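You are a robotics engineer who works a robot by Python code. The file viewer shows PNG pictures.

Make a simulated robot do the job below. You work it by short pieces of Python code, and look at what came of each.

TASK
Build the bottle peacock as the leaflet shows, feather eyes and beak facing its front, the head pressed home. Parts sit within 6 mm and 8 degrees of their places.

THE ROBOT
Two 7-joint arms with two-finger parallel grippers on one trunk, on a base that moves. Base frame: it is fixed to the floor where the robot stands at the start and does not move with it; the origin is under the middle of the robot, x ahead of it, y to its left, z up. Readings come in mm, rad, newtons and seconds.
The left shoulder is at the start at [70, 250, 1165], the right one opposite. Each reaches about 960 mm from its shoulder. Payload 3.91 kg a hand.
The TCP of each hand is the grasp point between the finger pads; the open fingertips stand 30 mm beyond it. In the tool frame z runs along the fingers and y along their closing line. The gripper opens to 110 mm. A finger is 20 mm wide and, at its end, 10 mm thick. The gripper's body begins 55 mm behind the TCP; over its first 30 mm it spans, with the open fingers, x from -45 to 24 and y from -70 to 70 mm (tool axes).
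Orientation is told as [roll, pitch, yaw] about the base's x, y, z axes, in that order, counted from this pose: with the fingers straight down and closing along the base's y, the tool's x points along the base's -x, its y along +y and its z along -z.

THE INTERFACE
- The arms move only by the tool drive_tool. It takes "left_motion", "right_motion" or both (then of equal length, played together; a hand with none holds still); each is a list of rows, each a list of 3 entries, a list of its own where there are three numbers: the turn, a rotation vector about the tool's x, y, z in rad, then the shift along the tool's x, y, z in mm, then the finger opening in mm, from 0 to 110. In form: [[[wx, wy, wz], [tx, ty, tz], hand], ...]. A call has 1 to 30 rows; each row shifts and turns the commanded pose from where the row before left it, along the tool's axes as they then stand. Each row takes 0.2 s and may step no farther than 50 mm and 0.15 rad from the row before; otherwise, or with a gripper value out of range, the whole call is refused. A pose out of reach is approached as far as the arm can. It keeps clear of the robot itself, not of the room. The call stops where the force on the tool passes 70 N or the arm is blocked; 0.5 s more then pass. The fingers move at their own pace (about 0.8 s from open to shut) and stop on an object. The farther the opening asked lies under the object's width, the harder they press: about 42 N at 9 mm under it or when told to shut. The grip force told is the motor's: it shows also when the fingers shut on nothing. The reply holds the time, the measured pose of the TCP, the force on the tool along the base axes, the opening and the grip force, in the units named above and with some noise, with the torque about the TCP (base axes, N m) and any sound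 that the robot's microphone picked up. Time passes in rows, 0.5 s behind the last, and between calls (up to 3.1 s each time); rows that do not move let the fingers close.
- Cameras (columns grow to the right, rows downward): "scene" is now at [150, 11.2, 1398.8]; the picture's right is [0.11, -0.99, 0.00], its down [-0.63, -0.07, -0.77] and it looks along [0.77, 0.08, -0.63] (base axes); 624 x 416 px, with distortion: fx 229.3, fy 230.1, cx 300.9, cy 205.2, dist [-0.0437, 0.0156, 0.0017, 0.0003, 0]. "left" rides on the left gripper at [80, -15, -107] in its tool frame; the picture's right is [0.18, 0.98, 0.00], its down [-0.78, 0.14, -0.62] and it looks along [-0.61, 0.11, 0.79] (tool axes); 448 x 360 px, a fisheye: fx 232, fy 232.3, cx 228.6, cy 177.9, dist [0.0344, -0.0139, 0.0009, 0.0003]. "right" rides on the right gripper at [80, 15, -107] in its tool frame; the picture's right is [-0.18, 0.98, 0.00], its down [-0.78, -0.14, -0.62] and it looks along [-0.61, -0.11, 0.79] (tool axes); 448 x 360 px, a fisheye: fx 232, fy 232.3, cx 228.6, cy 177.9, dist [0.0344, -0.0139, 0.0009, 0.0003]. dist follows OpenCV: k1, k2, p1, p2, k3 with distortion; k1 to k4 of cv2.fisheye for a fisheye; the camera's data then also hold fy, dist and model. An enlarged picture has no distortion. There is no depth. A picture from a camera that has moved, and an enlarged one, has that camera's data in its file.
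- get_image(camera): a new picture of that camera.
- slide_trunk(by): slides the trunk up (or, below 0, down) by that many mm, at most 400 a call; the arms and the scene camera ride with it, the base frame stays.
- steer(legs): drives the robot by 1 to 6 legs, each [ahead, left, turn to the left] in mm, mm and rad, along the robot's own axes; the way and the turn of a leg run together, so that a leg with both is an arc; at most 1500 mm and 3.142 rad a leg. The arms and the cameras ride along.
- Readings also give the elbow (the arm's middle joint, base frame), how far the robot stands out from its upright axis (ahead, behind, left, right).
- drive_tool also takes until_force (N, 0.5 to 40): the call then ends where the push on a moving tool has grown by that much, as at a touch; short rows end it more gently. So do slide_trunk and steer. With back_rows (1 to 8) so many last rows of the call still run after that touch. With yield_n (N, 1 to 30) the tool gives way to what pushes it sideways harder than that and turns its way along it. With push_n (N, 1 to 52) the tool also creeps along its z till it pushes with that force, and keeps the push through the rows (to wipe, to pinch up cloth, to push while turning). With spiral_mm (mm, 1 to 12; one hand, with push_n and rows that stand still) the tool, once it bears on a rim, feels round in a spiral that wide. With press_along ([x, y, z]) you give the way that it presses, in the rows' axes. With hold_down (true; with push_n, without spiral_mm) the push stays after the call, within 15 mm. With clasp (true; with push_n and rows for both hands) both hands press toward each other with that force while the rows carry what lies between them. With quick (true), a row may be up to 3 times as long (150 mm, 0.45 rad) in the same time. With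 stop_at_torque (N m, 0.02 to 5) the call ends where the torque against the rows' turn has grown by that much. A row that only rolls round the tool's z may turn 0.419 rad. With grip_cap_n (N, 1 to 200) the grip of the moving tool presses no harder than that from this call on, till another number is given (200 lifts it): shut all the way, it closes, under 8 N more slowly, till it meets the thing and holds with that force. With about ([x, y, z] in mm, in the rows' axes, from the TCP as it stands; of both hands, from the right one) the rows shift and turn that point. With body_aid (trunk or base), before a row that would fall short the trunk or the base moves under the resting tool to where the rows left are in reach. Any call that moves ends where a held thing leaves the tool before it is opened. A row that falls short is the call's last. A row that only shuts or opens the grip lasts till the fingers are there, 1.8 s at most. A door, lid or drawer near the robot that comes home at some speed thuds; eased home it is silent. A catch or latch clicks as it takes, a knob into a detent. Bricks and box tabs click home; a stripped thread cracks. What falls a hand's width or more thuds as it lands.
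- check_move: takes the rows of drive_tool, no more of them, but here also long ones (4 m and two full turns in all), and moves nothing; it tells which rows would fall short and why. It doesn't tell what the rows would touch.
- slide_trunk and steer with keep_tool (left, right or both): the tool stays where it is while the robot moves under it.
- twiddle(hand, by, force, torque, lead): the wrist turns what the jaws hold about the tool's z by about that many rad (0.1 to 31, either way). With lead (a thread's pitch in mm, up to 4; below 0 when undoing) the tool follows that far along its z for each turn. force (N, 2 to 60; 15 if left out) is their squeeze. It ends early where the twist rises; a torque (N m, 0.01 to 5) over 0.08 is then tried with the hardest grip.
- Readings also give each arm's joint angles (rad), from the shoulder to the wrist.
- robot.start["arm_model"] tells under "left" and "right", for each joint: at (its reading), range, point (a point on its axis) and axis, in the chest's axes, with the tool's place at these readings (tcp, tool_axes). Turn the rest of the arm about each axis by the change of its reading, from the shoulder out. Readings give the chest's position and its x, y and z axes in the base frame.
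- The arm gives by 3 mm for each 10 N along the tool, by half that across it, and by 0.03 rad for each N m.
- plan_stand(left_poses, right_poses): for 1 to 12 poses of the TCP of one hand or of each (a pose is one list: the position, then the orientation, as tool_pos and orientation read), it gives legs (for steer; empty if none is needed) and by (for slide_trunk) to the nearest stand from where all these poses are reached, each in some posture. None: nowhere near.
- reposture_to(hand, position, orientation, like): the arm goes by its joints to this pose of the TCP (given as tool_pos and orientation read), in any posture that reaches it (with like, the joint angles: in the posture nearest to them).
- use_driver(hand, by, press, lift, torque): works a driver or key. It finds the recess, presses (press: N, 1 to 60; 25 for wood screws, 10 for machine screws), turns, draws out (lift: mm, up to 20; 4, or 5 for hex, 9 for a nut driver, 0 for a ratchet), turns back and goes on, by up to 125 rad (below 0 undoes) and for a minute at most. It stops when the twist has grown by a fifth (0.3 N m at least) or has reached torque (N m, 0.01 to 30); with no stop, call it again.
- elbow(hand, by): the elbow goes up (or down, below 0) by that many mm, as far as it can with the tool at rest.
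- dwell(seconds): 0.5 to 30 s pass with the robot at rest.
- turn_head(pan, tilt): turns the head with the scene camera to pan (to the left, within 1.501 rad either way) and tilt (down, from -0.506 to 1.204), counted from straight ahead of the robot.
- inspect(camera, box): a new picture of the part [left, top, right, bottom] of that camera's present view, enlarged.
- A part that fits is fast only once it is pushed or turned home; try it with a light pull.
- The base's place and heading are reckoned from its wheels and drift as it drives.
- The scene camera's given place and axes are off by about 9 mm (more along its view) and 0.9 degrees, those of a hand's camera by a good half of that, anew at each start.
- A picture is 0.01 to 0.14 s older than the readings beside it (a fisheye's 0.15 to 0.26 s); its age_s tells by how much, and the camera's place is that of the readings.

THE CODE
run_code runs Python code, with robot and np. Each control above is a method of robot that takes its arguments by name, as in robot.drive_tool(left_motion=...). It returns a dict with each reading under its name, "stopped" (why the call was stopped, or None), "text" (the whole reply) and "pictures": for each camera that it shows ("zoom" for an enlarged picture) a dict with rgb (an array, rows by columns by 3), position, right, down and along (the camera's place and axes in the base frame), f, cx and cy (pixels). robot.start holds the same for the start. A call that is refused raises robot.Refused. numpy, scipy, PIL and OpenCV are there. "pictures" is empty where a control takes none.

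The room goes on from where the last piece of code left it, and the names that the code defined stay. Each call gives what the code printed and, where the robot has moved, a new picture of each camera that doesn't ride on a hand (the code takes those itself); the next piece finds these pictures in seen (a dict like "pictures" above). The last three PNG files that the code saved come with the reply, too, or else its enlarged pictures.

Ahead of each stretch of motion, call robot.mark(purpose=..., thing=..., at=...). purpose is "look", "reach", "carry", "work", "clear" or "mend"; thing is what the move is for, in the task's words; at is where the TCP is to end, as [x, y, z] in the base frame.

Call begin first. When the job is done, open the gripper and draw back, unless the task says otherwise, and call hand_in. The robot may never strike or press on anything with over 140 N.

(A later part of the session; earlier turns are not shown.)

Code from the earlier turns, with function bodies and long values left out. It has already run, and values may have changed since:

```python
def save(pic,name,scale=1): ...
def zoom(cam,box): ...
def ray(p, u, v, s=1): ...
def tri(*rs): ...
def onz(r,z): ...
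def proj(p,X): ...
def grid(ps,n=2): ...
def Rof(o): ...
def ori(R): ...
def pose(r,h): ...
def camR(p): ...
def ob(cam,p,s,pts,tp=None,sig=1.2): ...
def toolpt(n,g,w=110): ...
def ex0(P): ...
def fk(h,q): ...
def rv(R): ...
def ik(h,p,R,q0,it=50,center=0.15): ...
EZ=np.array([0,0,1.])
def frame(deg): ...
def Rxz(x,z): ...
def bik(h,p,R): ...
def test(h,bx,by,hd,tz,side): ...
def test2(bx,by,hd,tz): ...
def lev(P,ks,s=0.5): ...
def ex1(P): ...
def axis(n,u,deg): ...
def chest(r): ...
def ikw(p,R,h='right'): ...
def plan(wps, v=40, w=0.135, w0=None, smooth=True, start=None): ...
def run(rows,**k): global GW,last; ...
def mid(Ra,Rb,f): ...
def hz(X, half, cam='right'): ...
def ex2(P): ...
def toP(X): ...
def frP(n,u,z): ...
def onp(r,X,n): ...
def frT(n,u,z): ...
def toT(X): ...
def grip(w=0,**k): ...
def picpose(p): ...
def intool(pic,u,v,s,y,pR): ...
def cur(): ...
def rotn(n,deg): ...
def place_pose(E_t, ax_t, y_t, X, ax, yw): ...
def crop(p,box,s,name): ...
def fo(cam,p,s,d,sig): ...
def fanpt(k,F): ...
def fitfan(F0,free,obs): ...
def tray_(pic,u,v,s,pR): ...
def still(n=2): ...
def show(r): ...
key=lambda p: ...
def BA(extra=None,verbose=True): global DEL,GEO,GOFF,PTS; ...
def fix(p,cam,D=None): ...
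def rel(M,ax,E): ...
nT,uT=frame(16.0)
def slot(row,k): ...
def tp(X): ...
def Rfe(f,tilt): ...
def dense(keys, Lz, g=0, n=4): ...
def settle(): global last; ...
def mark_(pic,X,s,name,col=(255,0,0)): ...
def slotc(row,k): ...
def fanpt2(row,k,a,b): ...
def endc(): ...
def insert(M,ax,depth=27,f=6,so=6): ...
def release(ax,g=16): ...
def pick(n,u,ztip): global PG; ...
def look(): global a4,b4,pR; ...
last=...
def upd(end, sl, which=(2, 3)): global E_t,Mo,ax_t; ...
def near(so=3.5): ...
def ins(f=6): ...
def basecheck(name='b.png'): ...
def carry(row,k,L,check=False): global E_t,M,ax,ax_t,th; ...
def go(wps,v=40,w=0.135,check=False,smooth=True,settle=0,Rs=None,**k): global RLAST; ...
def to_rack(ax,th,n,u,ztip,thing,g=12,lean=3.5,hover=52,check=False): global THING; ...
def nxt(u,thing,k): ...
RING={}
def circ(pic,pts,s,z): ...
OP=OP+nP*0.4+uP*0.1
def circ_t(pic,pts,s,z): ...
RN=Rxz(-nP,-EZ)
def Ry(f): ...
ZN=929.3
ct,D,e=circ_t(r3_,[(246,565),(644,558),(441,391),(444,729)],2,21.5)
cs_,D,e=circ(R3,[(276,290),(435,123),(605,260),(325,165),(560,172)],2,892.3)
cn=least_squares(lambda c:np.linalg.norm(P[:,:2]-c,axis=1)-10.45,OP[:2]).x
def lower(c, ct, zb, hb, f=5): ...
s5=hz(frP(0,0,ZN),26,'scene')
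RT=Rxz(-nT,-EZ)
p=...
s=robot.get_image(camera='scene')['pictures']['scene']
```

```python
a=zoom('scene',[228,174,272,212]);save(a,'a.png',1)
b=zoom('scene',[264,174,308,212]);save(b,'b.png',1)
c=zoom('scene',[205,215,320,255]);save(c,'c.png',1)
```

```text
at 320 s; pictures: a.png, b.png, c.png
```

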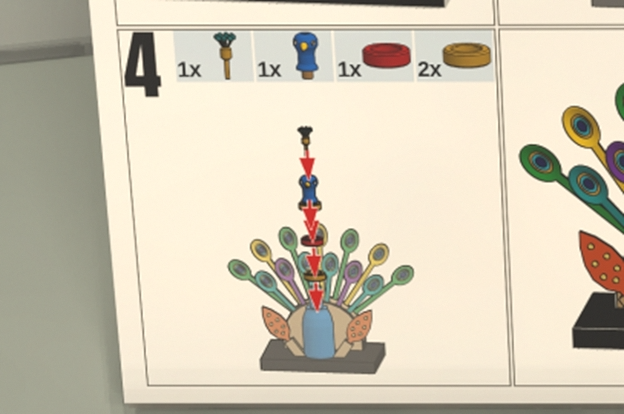

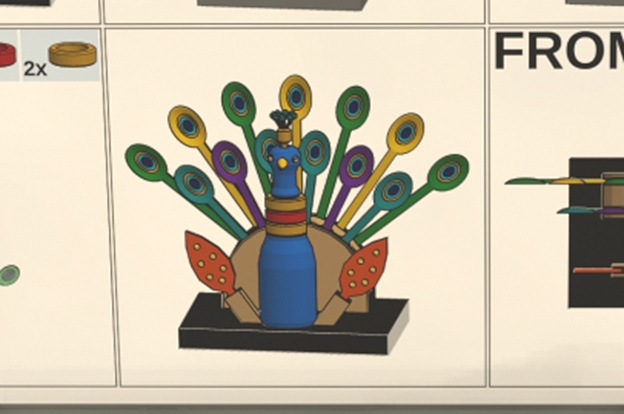

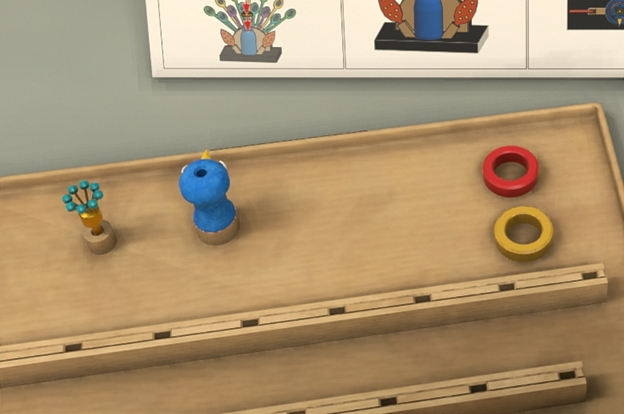

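```python
p0=cur()[0]
robot.mark(purpose='clear',thing='gold ring',at=[float(p0[0]),float(p0[1]),985.0])
grip(52)
hov=RING['R'].copy();hov[2]=867.5
robot.mark(purpose='reach',thing='red ring',at=[float(hov[0]),float(hov[1]),817.5])
go([(p0+EZ*45,RN,52,22),(frP(0,20,995),RN,52,30),(frP(5,170,990),RN,52),(frT(760,-195,925),RT,52),(hov,RT,52,30)],Rs=RN)
settle()
print(toP(last['right_elbow']))
z=hz(RING['R'],45);save(z,'z.png',2)
pr=robot.get_image(camera='right')['pictures']['right'];save(pr,'r.png',2)
```

```text
t 320.9 p [779.4, -309.6, 924.2] F [0.5, 0.3, -1.0] T [-0.02, -0.01, 0.02] w 52.2 g 0.0 q [ 1.39  1.49 -1.68  2.   -1.71  1.31 -2.44]
t 325.1 p [822.5, 12.6, 866.9] F [0.3, -1.0, -0.2] T [0.02, -0.01, 0.0] w 52.2 g 0.1 q [ 1.32  0.67 -1.63  1.49 -1.76  1.34 -2.05]
  rows 16 err [-0.33  0.06 -1.  ] [-0.23 -0.02  0.24]
settled after 1
[ -55.39  -11.46 1148.3 ]
at 326 s; pictures: scene, z.png, r.png
```

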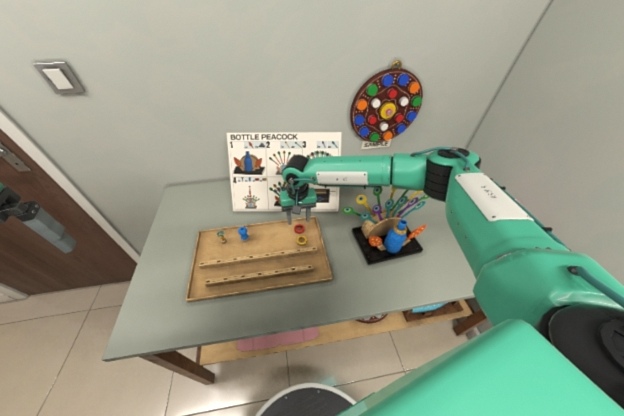

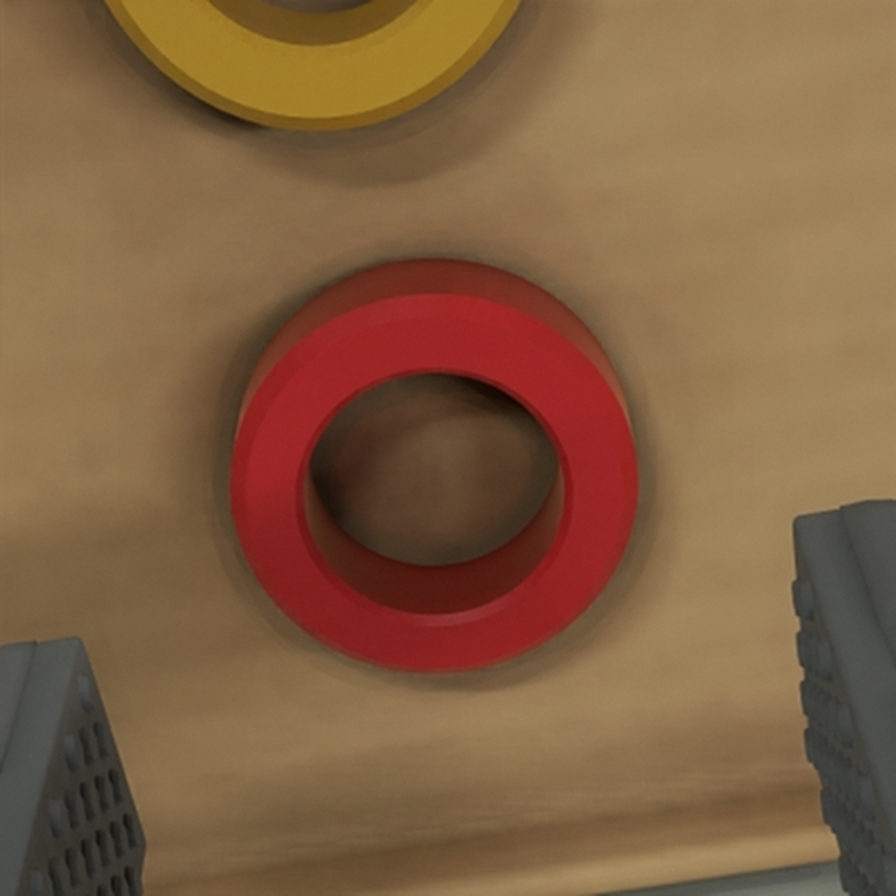

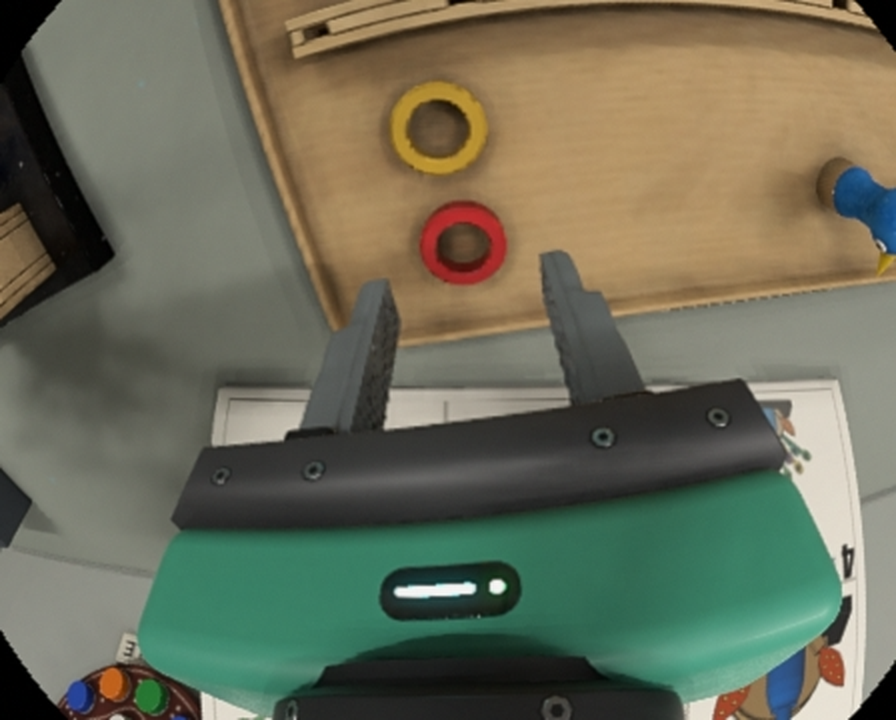

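```python
Z=fix(z,'right')
print(circ(Z,[(296,497),(573,490),(437,627),(435,367),(335,403),(534,402),(340,590),(532,587)],2,795.7))
print(circ(Z,[(246,492),(622,485),(435,313),(300,365),(570,365)],2,795.7))
p,R=cur();print(p,RING['R'])
def rz_(p): return p
h=hz(frT(785,-17.6,825),30);save(h,'h.png',2)
```

```text
(array([827.51,  11.61, 795.7 ]), np.float64(25.88), np.float64(0.2))
(array([827.15,  11.51, 795.7 ]), np.float64(34.81), np.float64(0.05))
[824.13  12.42 866.49] [824.47  12.47 795.7 ]
at 326 s; pictures: h.png
```

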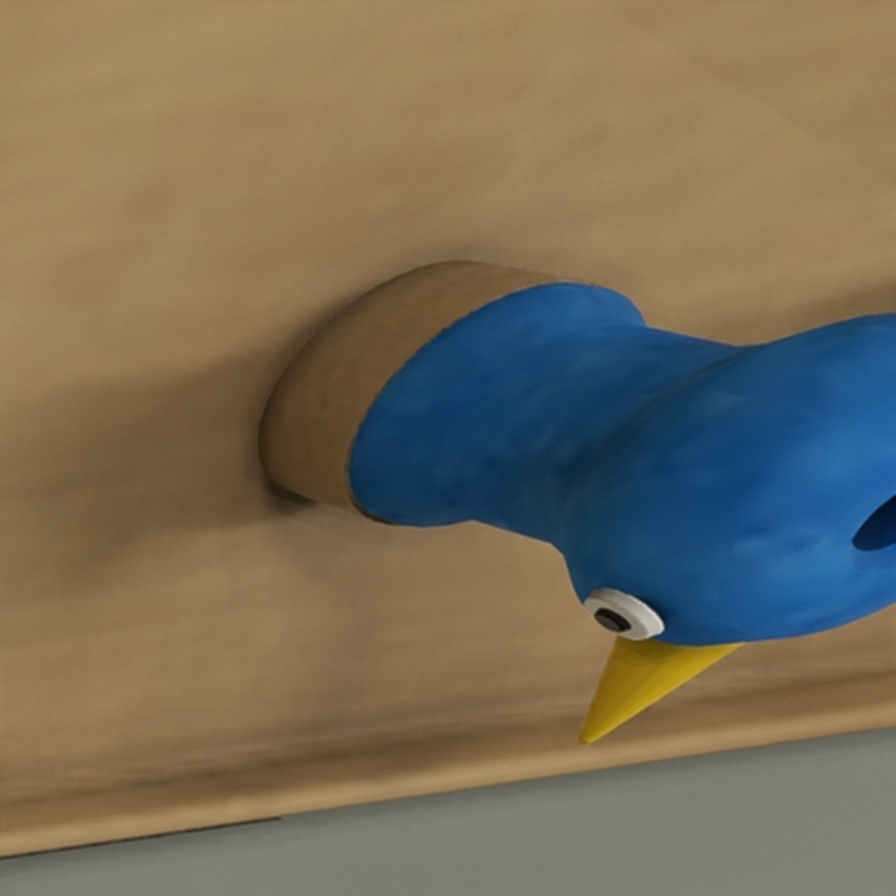

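```python
g=np.array([827.3,11.55,817.5])
go([(g+EZ*12,RT,50,20),(g,RT,50,8)],smooth=False)
grip(0,grip_cap_n=22)
print(toP(last['right_elbow']))
z=hz(tp([0,0,22]),45);save(z,'z.png',2)
```

```text
t 326.8 p [825.8, 12.4, 816.7] F [-0.5, -0.1, 0.1] T [0.03, 0.04, -0.02] w 49.5 g 0.0 q [ 1.27  0.64 -1.67  1.41 -1.77  1.26 -2.08]
  rows 4 err [-0.73  1.09  0.21] [-0.03  0.13  0.19]
t 327.9 p [825.9, 11.6, 817.9] F [0.8, -0.5, -0.5] T [-0.02, 0.02, -0.02] w 37.9 g 20.8 q [ 1.27  0.65 -1.67  1.42 -1.78  1.25 -2.07]
[ -56.79   -1.31 1127.4 ]
at 328 s; pictures: scene, z.png
```

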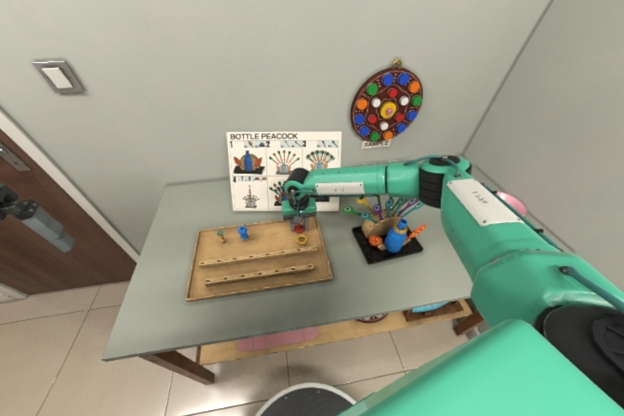

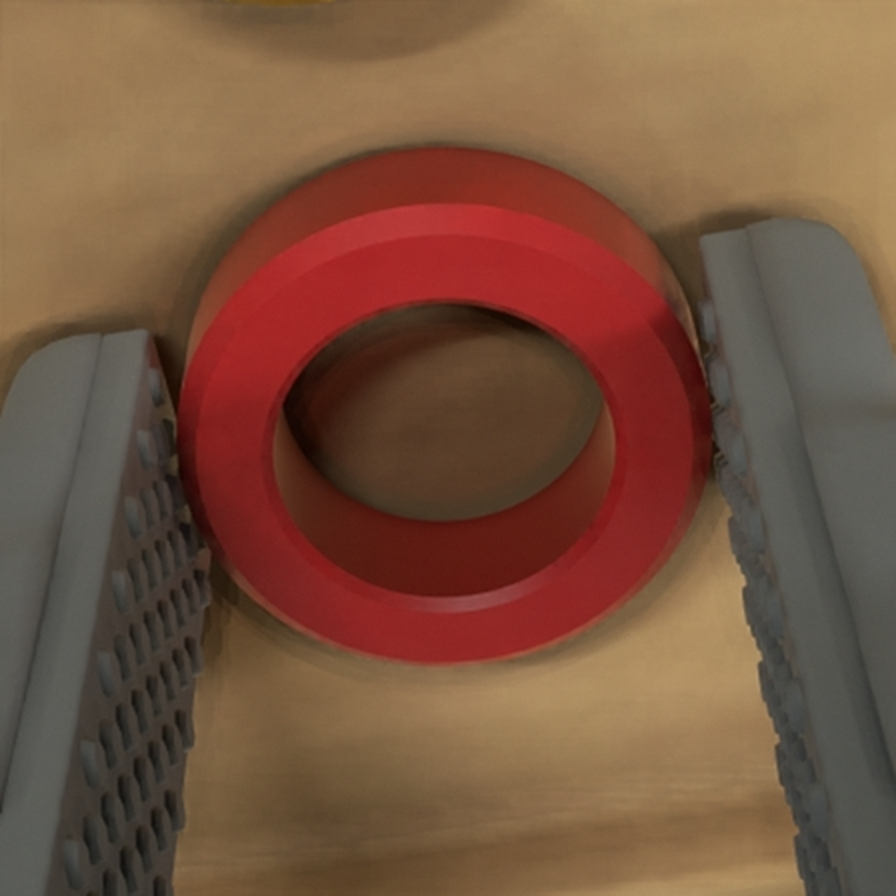

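```python
for zt in (21.5,22):
    print(circ_t(z,[(264,452),(626,447),(445,612),(445,296),(315,345),(578,345),(330,568),(570,561)],2,zt),circ_t(z,[(196,445),(692,440),(445,234),(270,305),(615,300)],2,zt))
p0=cur()[0]
robot.mark(purpose='carry',thing='red ring',at=[float(x) for x in frP(0.3,0.2,903.3+32.4)])
go([(p0+EZ*35,RT,0,18),(frT(755,-190,935),RT,0),(frP(5,170,990),RN,0),(frP(0,25,995),RN,0),(frP(0.3,0.2,ZN+45.5),RN,0,14)])
settle()
z=hz(frP(0,0,ZN+4),50);save(z,'z.png',2)
```

```text
(array([ 0.43,  0.19, 21.5 ]), np.float64(25.58), np.float64(0.42)) (array([ 0.08,  0.  , 21.5 ]), np.float64(34.9), np.float64(0.3))
(array([ 0.12,  0.15, 22.  ]), np.float64(25.67), np.float64(0.42)) (array([-0.22, -0.04, 22.  ]), np.float64(35.03), np.float64(0.3))
t 331.8 p [780.8, -310.1, 977.0] F [-0.2, 0.0, 0.1] T [-0.03, 0.03, 0.03] w 37.9 g 20.4 q [ 1.4   1.52 -1.56  2.03 -1.65  1.44 -2.46]
  rows 17 err [1.67 0.2  1.5 ] [-0.09  0.13  0.23]
settled after 2
at 333 s; pictures: scene, z.png
```

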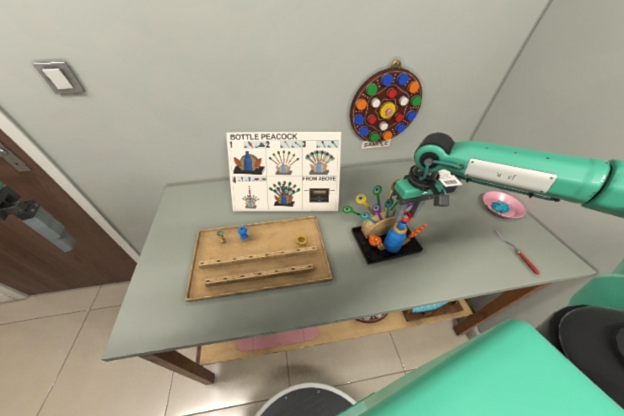

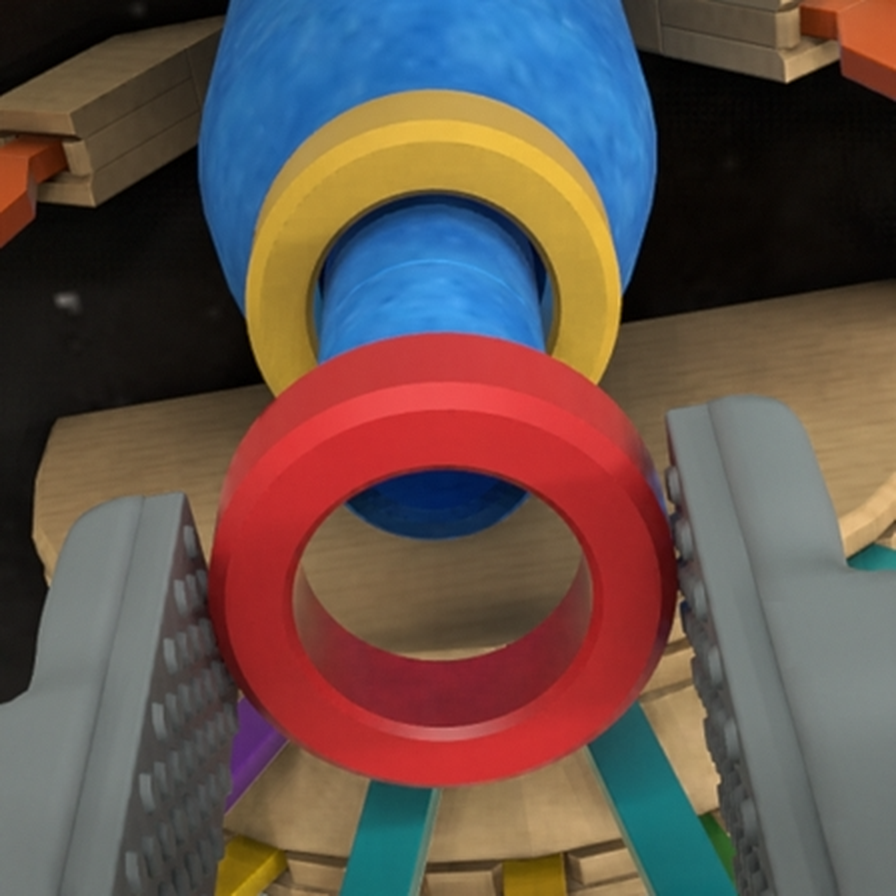

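```python
Z=fix(z,'right')
c1=circ(Z,[(346,505),(380,527),(438,539),(490,528),(528,493)],2,ZN);print('rim',toP(c1[0]),c1[1:])
c2=circ(Z,[(308,310),(561,305),(433,190),(345,224),(520,222)],2,903.3);print('gold',toP(c2[0]),c2[1:])
c3=circ_t(z,[(279,603),(604,597),(443,741),(442,464),(325,507),(557,505),(335,702),(552,697)],2,21.8);print(c3,toP(tp(c3[0])))
print(toP(cur()[0]))
# rim with the known diameter
from scipy.optimize import least_squares
def circ_r(Z,pts,s,z,d):
    P=np.array([onz(ray(Z,*uv,s),z)[:2] for uv in pts]);r=least_squares(lambda c:np.linalg.norm(P-c,axis=1)-d/2,OP[:2]);return np.r_[r.x,z],np.abs(r.fun).max().round(2)
for zz,d in((ZN,20),(ZN-0.6,21)):
    c=circ_r(Z,[(346,505),(380,527),(438,539),(490,528),(528,493)],2,zz,d);print(toP(c[0]),c[1])
c=circ_r(Z,[(330,315),(370,272),(432,259),(490,272),(535,315)],2,ZN-18,21);print('seam',toP(c[0]),c[1])
```

```text
rim [ -0.87  -0.55 929.3 ] (np.float64(20.69), np.float64(0.18))
gold [ -1.29  -0.17 903.3 ] (np.float64(25.35), np.float64(0.1))
(array([ 0.26, -0.1 , 21.8 ]), np.float64(25.87), np.float64(0.25)) [  1.55  -0.63 954.23]
[  1.86  -0.51 976.03]
[ -0.45  -0.6  929.3 ] 0.19
[ -0.71  -0.58 928.7 ] 0.2
seam [ -0.22  -0.7  911.3 ] 0.42
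at 333 s; pictures: none, as the robot has not moved
```

```python
lower(frP(-0.5,-0.5,ZN),np.array([0.2,-0.05,21.8]),903.3,32.7)
z=hz(tp([0,0,18]),50);save(z,'z.png',2)
```

```text
t 335.9 p [780.1, -310.4, 935.7] F [0.6, 0.0, 0.5] T [-0.02, 0.02, 0.02] w 37.9 g 20.0 q [ 1.33  1.5  -1.6   2.01 -1.7   1.34 -2.45]
  >> ["stopped in row 12 (right hand): the force on the tool changed by as much as was asked; the commanded pose now lies on the row's line, as far along as "]
  rows 12 err [-0.11  0.89  4.  ] [0.05 0.08 0.23]
ring bottom 903.8024864043028 [ -0.31   0.39 914.7 ]
at 336 s; pictures: scene, z.png
```

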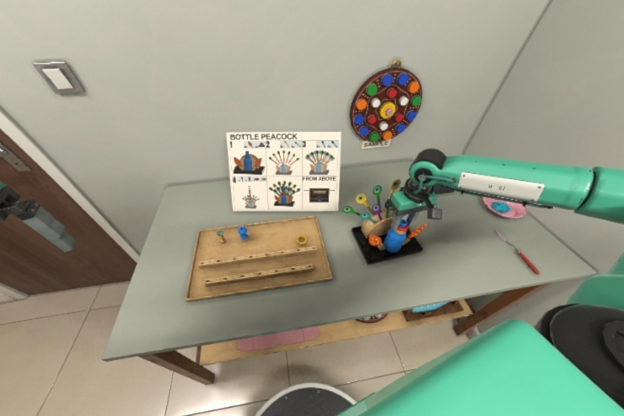

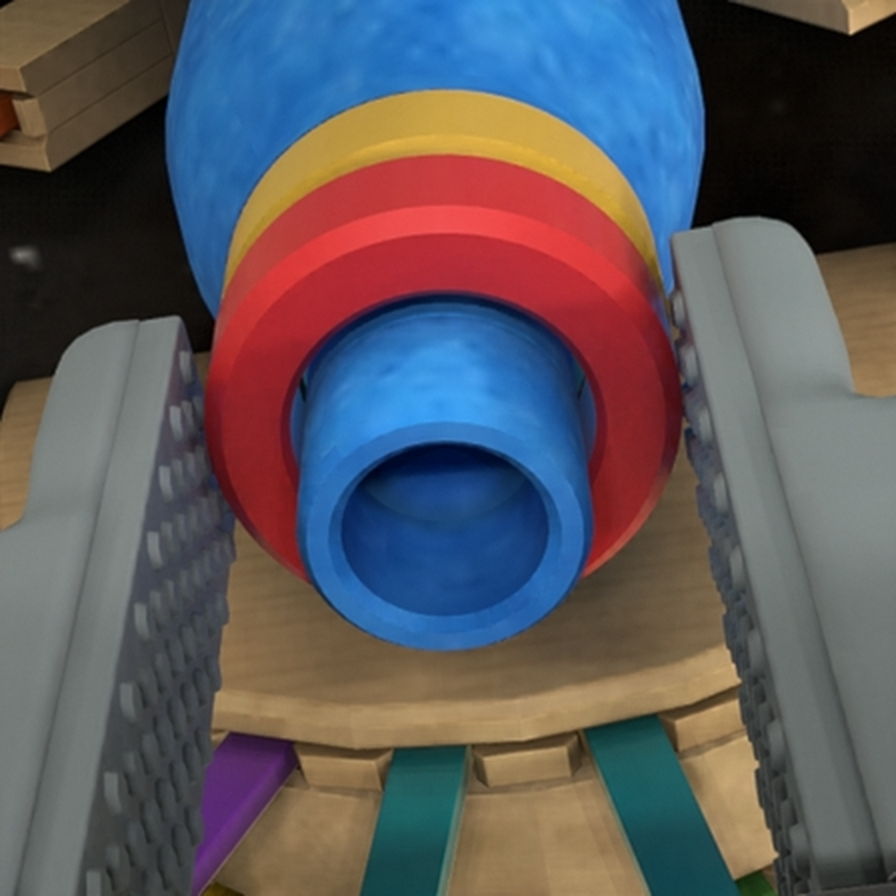

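```python
zneck=z
p0=cur()[0]
robot.mark(purpose='clear',thing='red ring',at=[float(p0[0]),float(p0[1]),985.0])
grip(52)
hov=RING['A'].copy()+np.array([2.5,-0.8,0]);hov[2]=867.5
robot.mark(purpose='reach',thing='gold ring',at=[float(hov[0]),float(hov[1]),817.5])
go([(p0+EZ*35,RN,52,22),(frP(0,20,995),RN,52,30),(frP(5,170,990),RN,52),(frT(725,-195,925),RT,52),(hov,RT,52,30)],Rs=RN)
settle()
print(toP(last['right_elbow']))
z=hz(RING['A'],45);save(z,'z.png',2)
h=hz(frT(785,-17.6,825),40);save(h,'h.png',2)
```

```text
t 337.2 p [779.8, -309.9, 935.4] F [-0.1, 1.1, 0.2] T [0.0, 0.0, -0.03] w 52.0 g 0.1 q [ 1.33  1.5  -1.59  2.01 -1.7   1.34 -2.44]
t 341.3 p [775.6, -2.2, 869.0] F [0.0, -0.5, 0.9] T [0.0, -0.03, -0.01] w 52.0 g 0.1 q [ 1.28  0.74 -1.6   1.67 -1.81  1.38 -1.92]
  rows 15 err [-1.33  0.05  1.4 ] [-0.2  -0.02 -0.31]
settled after 1
[ -66.91  -32.33 1137.2 ]
at 342 s; pictures: scene, z.png, h.png
```

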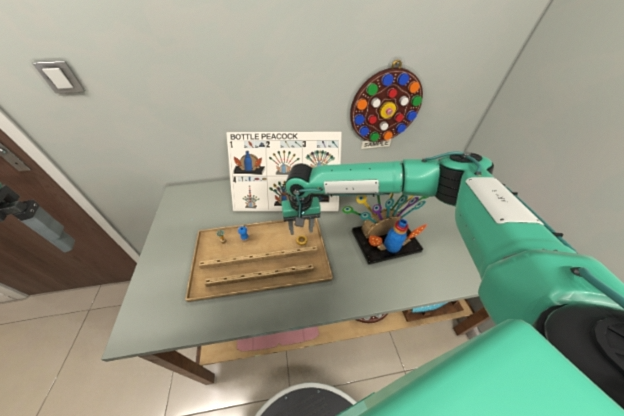

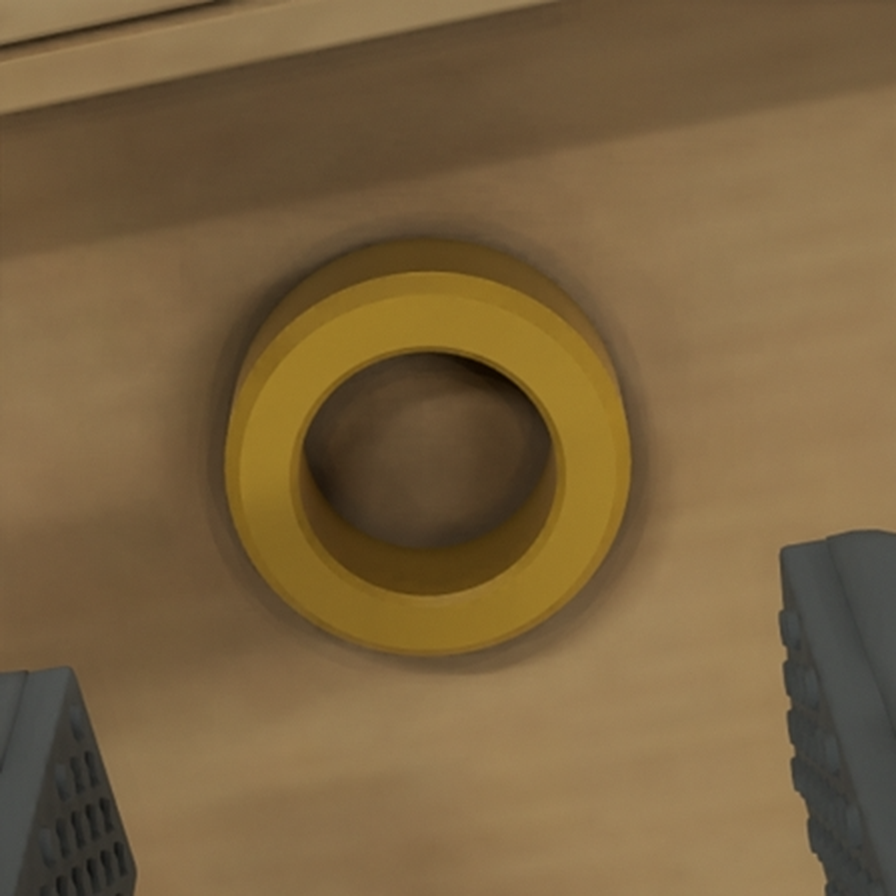

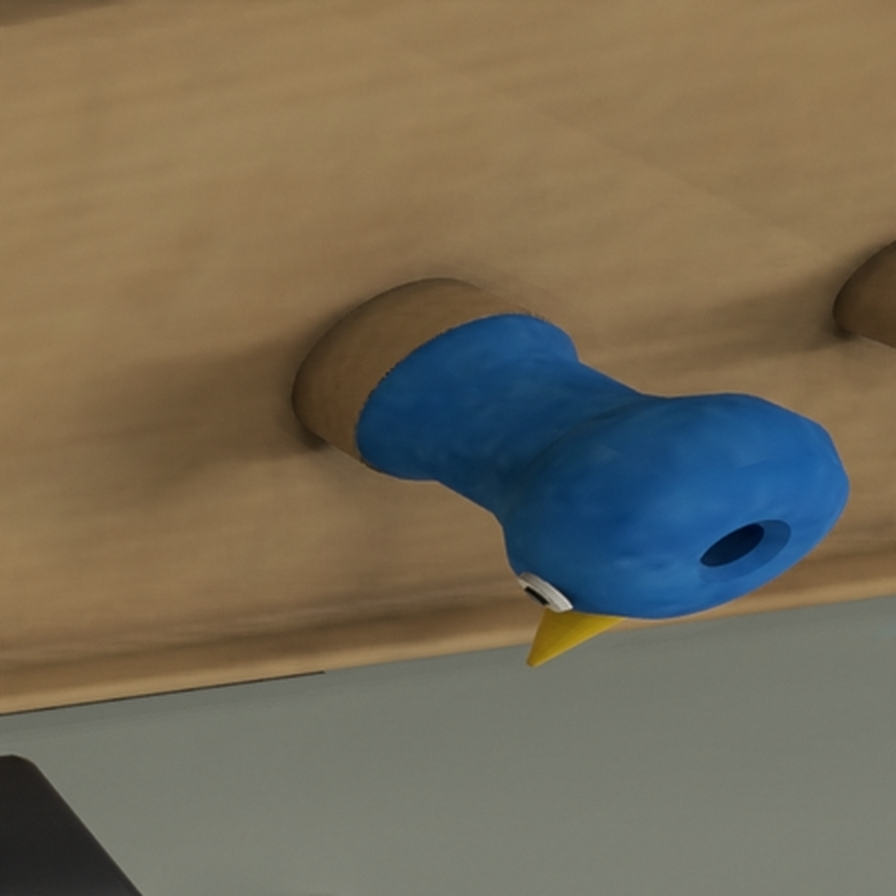

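```python
hA=h; cA=hz(frT(784.8,57.2,815),22)
Z=fix(z,'right')
a=circ(Z,[(291,478),(566,475),(432,607),(430,346),(328,384),(528,380),(333,570),(527,566)],2,795.7)
b=circ(Z,[(240,472),(615,468),(430,293),(295,345),(565,343)],2,795.7);print(a,b,cur()[0])
g=(a[0]+b[0])/2;g[2]=817.5
assert np.linalg.norm(g[:2]-hov[:2])<5
go([(g+EZ*12,RT,50,20),(g,RT,50,8)],smooth=False)
grip(0,grip_cap_n=22)
z=hz(tp([0,0,22]),45);save(z,'z.png',2);save(cA,'c.png',2)
hA2=hz(frT(785,-17.6,820),35);save(hA2,'h.png',2)
```

```text
(array([775.19,  -3.75, 795.7 ]), np.float64(25.81), np.float64(0.2)) (array([775.02,  -3.82, 795.7 ]), np.float64(34.92), np.float64(0.2)) [775.72  -3.07 869.01]
t 343.0 p [774.2, -4.5, 816.9] F [0.4, -0.4, 0.6] T [0.0, -0.02, -0.01] w 50.0 g 0.2 q [ 1.21  0.71 -1.62  1.61 -1.86  1.3  -1.95]
  rows 4 err [-0.98 -0.49 -0.56] [0.13 0.2  0.32]
t 344.3 p [774.3, -3.9, 817.3] F [0.0, 1.3, 0.1] T [0.02, 0.01, -0.01] w 36.3 g 19.4 q [ 1.21  0.71 -1.62  1.61 -1.86  1.3  -1.95]
at 344 s; pictures: scene, z.png, c.png, h.png
```

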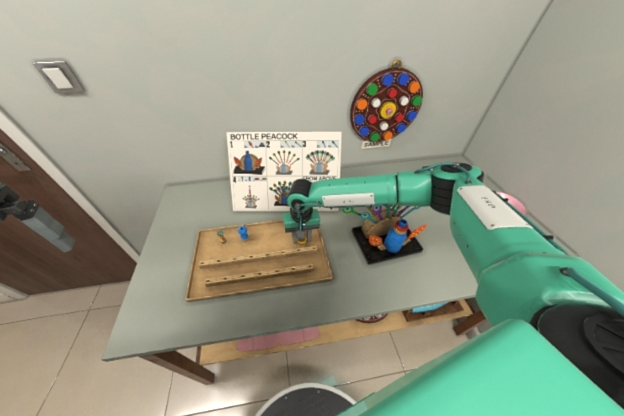

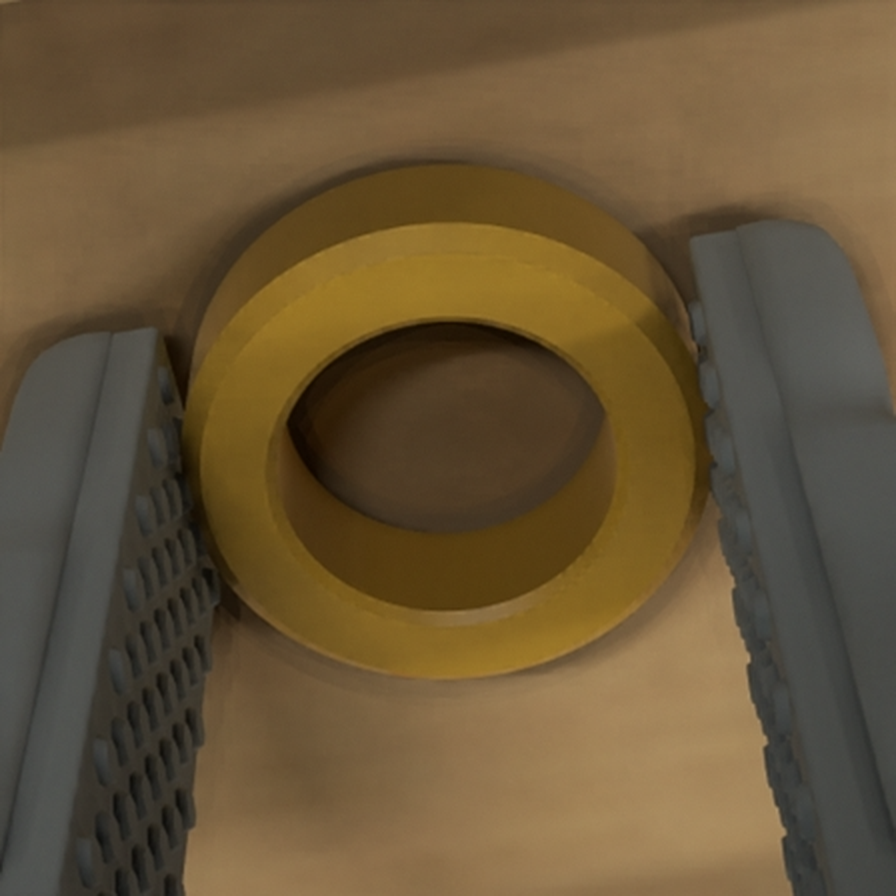

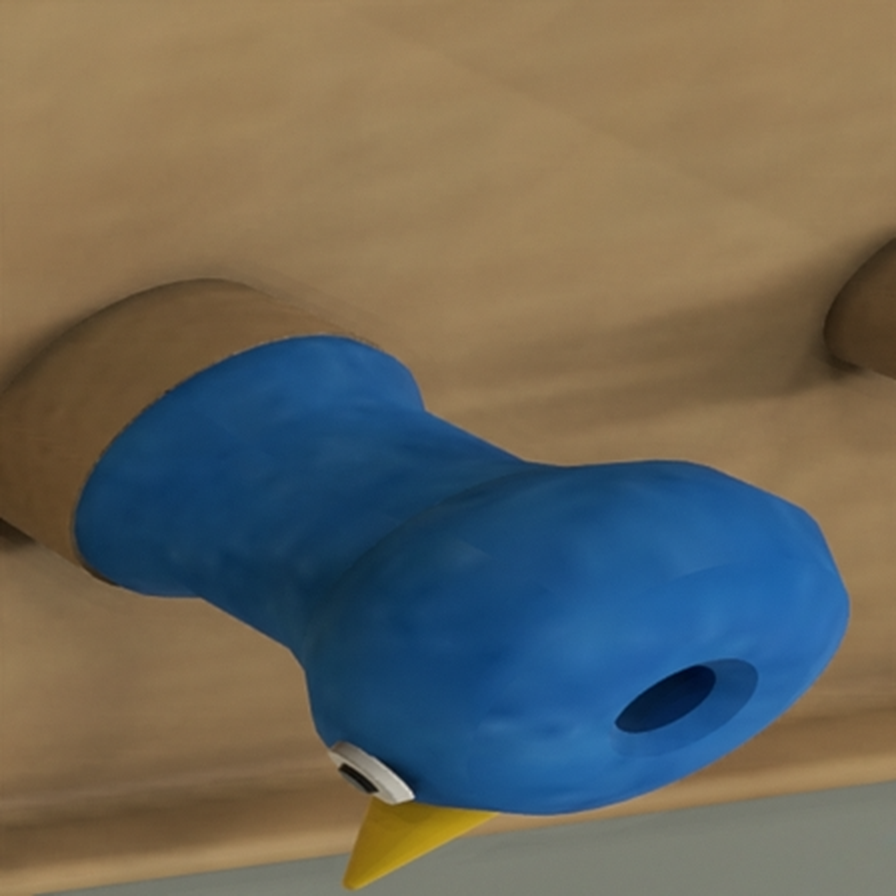

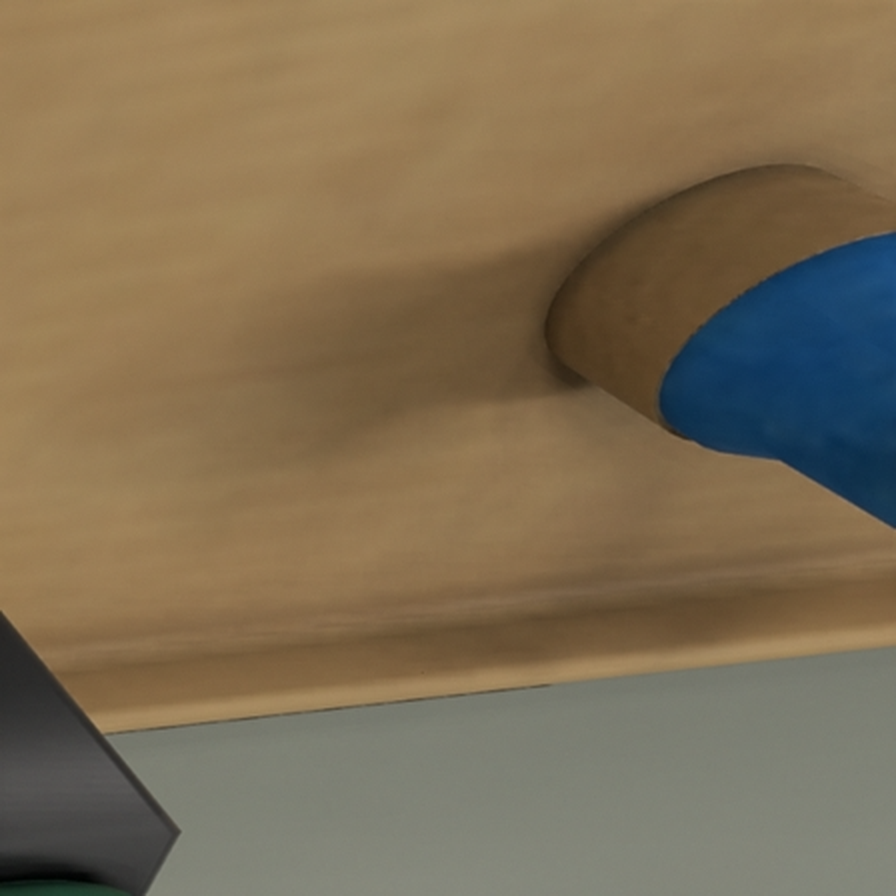

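```python
p0=cur()[0]
robot.mark(purpose='carry',thing='gold ring',at=[float(x) for x in frP(0.0,0.0,914.3+32.4)])
go([(p0+EZ*35,RT,0,18),(frT(715,-195,935),RT,0),(frP(5,170,990),RN,0),(frP(-1,25,995),RN,0),(frP(-1.2,0.2,ZN+45.5),RN,0,14)])
settle()
z=hz(frP(0,0,ZN+4),50);save(z,'z.png',2)
```

```text
t 348.7 p [777.9, -310.9, 972.0] F [-0.2, -0.5, -0.8] T [-0.01, 0.0, 0.02] w 36.3 g 19.6 q [ 1.32  1.52 -1.49  2.04 -1.66  1.42 -2.45]
  rows 16 err [ 1.68  0.04 -3.77] [ 0.12  0.   -0.04]
settled after 1
at 349 s; pictures: scene, z.png
```

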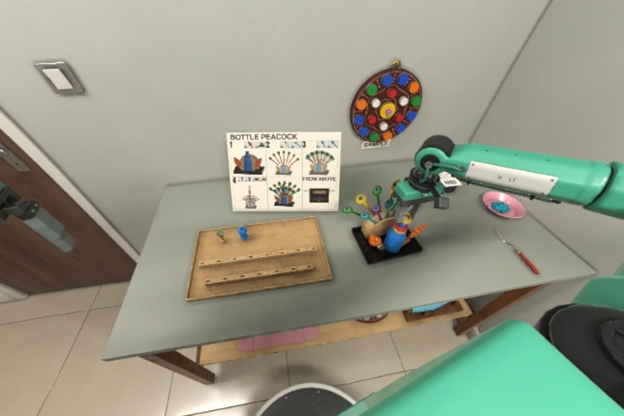

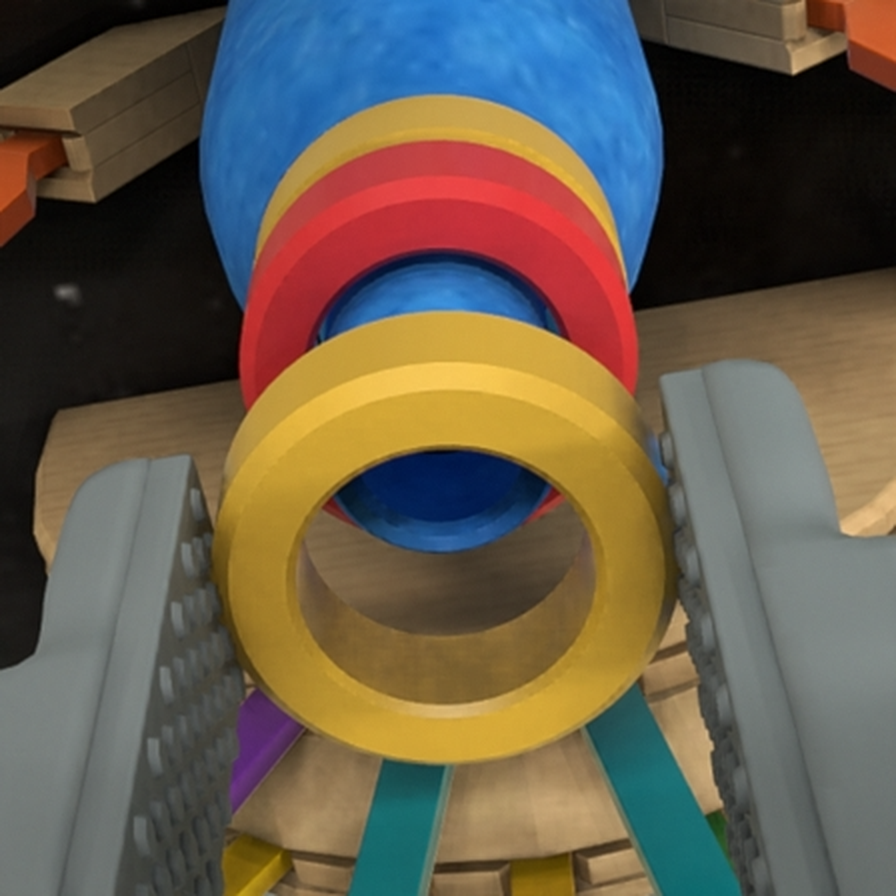

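```python
Z=fix(z,'right')
c=circ_r(Z,[(338,498),(375,535),(443,552),(505,537),(548,492)],2,ZN-0.6,21);print('rim',toP(c[0]),c[1])
c3=circ_t(z,[(285,580),(608,574),(447,718),(446,445),(330,486),(560,483),(340,679),(555,675)],2,21.5);print(c3,toP(tp(c3[0])))
c4=circ(Z,[(310,340),(345,283),(438,248),(530,280),(568,335)],2,914.3);print('red',toP(c4[0]),c4[1:])
print(toP(cur()[0]))
```

```text
rim [  0.39   0.04 928.7 ] 0.1
(array([-0.98,  0.07, 21.5 ]), np.float64(25.68), np.float64(0.26)) [  1.38  -0.19 949.53]
red [  0.31  -0.02 914.3 ] (np.float64(25.25), np.float64(0.07))
[  0.39  -0.31 971.03]
at 349 s; pictures: none, as the robot has not moved
```

```python
c=frP(0.35,0.0,ZN);ct=np.array([-0.98,0.07,21.5]);hb=32.3;zb=914.3
pxy=np.r_[c[:2],0]-RN@np.r_[ct[:2],0]
go([(pxy+EZ*(ZN+hb+4),RN,0,3),(pxy+EZ*(zb+hb+4),RN,0,5),(pxy+EZ*(zb+hb-3.5),RN,0,2)],until_force=5,smooth=False)
print('ring bottom',cur()[0][2]-hb,toP(tp(ct)))
z=hz(tp([0,0,18]),50);save(z,'z.png',2);zneck2=z
```

```text
t 351.6 p [777.5, -311.7, 946.9] F [-0.1, 0.5, 0.0] T [-0.02, 0.04, 0.02] w 36.6 g 19.3 q [ 1.28  1.51 -1.51  2.02 -1.69  1.37 -2.45]
  >> ["stopped in row 9 (right hand): the force on the tool changed by as much as was asked; the commanded pose now lies on the row's line, as far along as t"]
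  rows 9 err [-0.32 -0.48  5.05] [ 0.1  -0.02  0.  ]
ring bottom 915.8507898254574 [ -0.1   -0.3  926.65]
at 352 s; pictures: scene, z.png
```

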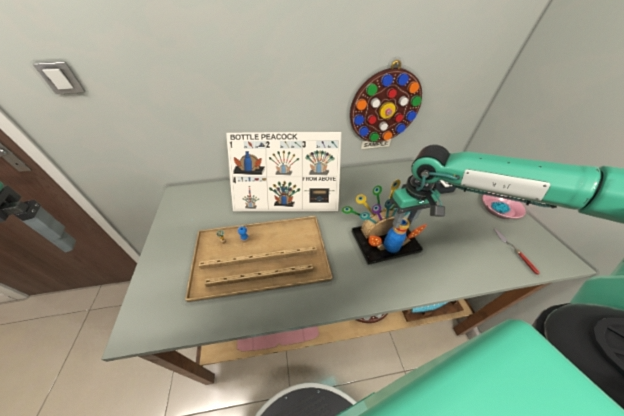

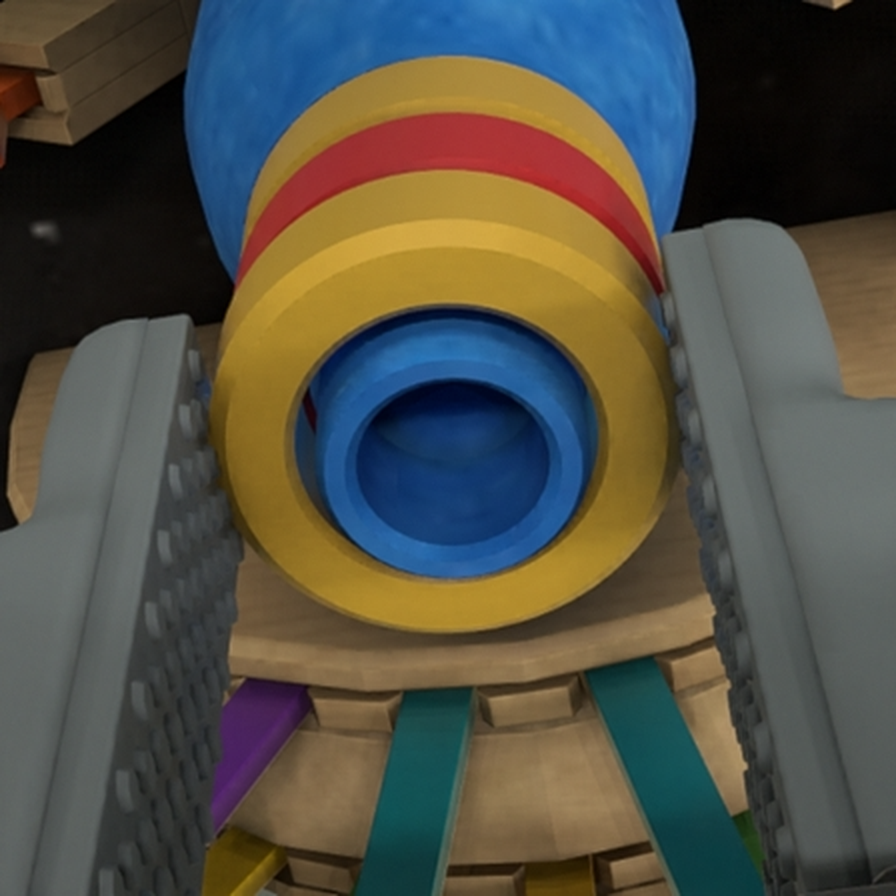

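```python
p0=cur()[0]
robot.mark(purpose='clear',thing='gold ring',at=[float(p0[0]),float(p0[1]),985.0])
grip(50)
HD=frT(785.0,-17.6,842.9)
hov=HD.copy();hov[2]=892
print(ikw(hov,RT),ikw(hov-EZ*49,RT),ikw(frP(0,0,976),Ry(-85.3)))
robot.mark(purpose='reach',thing='head',at=[float(hov[0]),float(hov[1]),843.0])
go([(p0+EZ*28,RN,50,20),(frP(0,20,992),RN,50,30),(frP(5,170,988),RN,50),(frT(765,-60,935),RT,50),(hov,RT,50,25)],Rs=RN)
settle()
print(toP(last['right_elbow']))
hH=hz(HD-EZ*15,45);save(hH,'z.png',2)
cH=hz(frT(784.8,57.2,815),40);save(cH,'c.png',2)
basecheck()
```

```text
t 352.4 p [775.8, -309.7, 948.7] F [0.0, -0.5, 0.1] T [0.01, 0.01, -0.01] w 50.7 g 0.1 q [ 1.28  1.51 -1.51  2.03 -1.69  1.37 -2.44]
(array([ 1.35,  0.22, -1.6 ,  1.15, -1.74,  1.42, -1.94]), np.float64(0.0), np.float64(0.59), array([ 706.51, -162.54, 1140.98])) (array([ 1.26,  0.2 , -1.56,  1.09, -1.82,  1.38, -1.98]), np.float64(0.0), np.float64(0.6), array([ 694.86, -157.97, 1106.45])) (array([ 1.  ,  1.5 , -1.14,  2.02, -1.67,  1.46,  0.69]), np.float64(0.0), np.float64(0.49), array([ 579.88, -619.51, 1208.67]))
t 357.2 p [757.8, 200.2, 893.0] F [0.2, 0.1, -0.4] T [-0.01, 0.05, 0.03] w 50.7 g 0.0 q [ 1.31  0.24 -1.52  1.19 -1.82  1.47 -1.93]
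  rows 18 err [-2.55  0.41 -0.03] [-0.19 -0.14 -0.01]
settled after 1
[ -15.39  158.9  1124.8 ]
dFL [0.01 0.48 0.  ] dML [-0.1   0.19  0.  ] dFR [ 1.77 -3.52  0.  ]
at 358 s; pictures: scene, z.png, c.png, b.png
```

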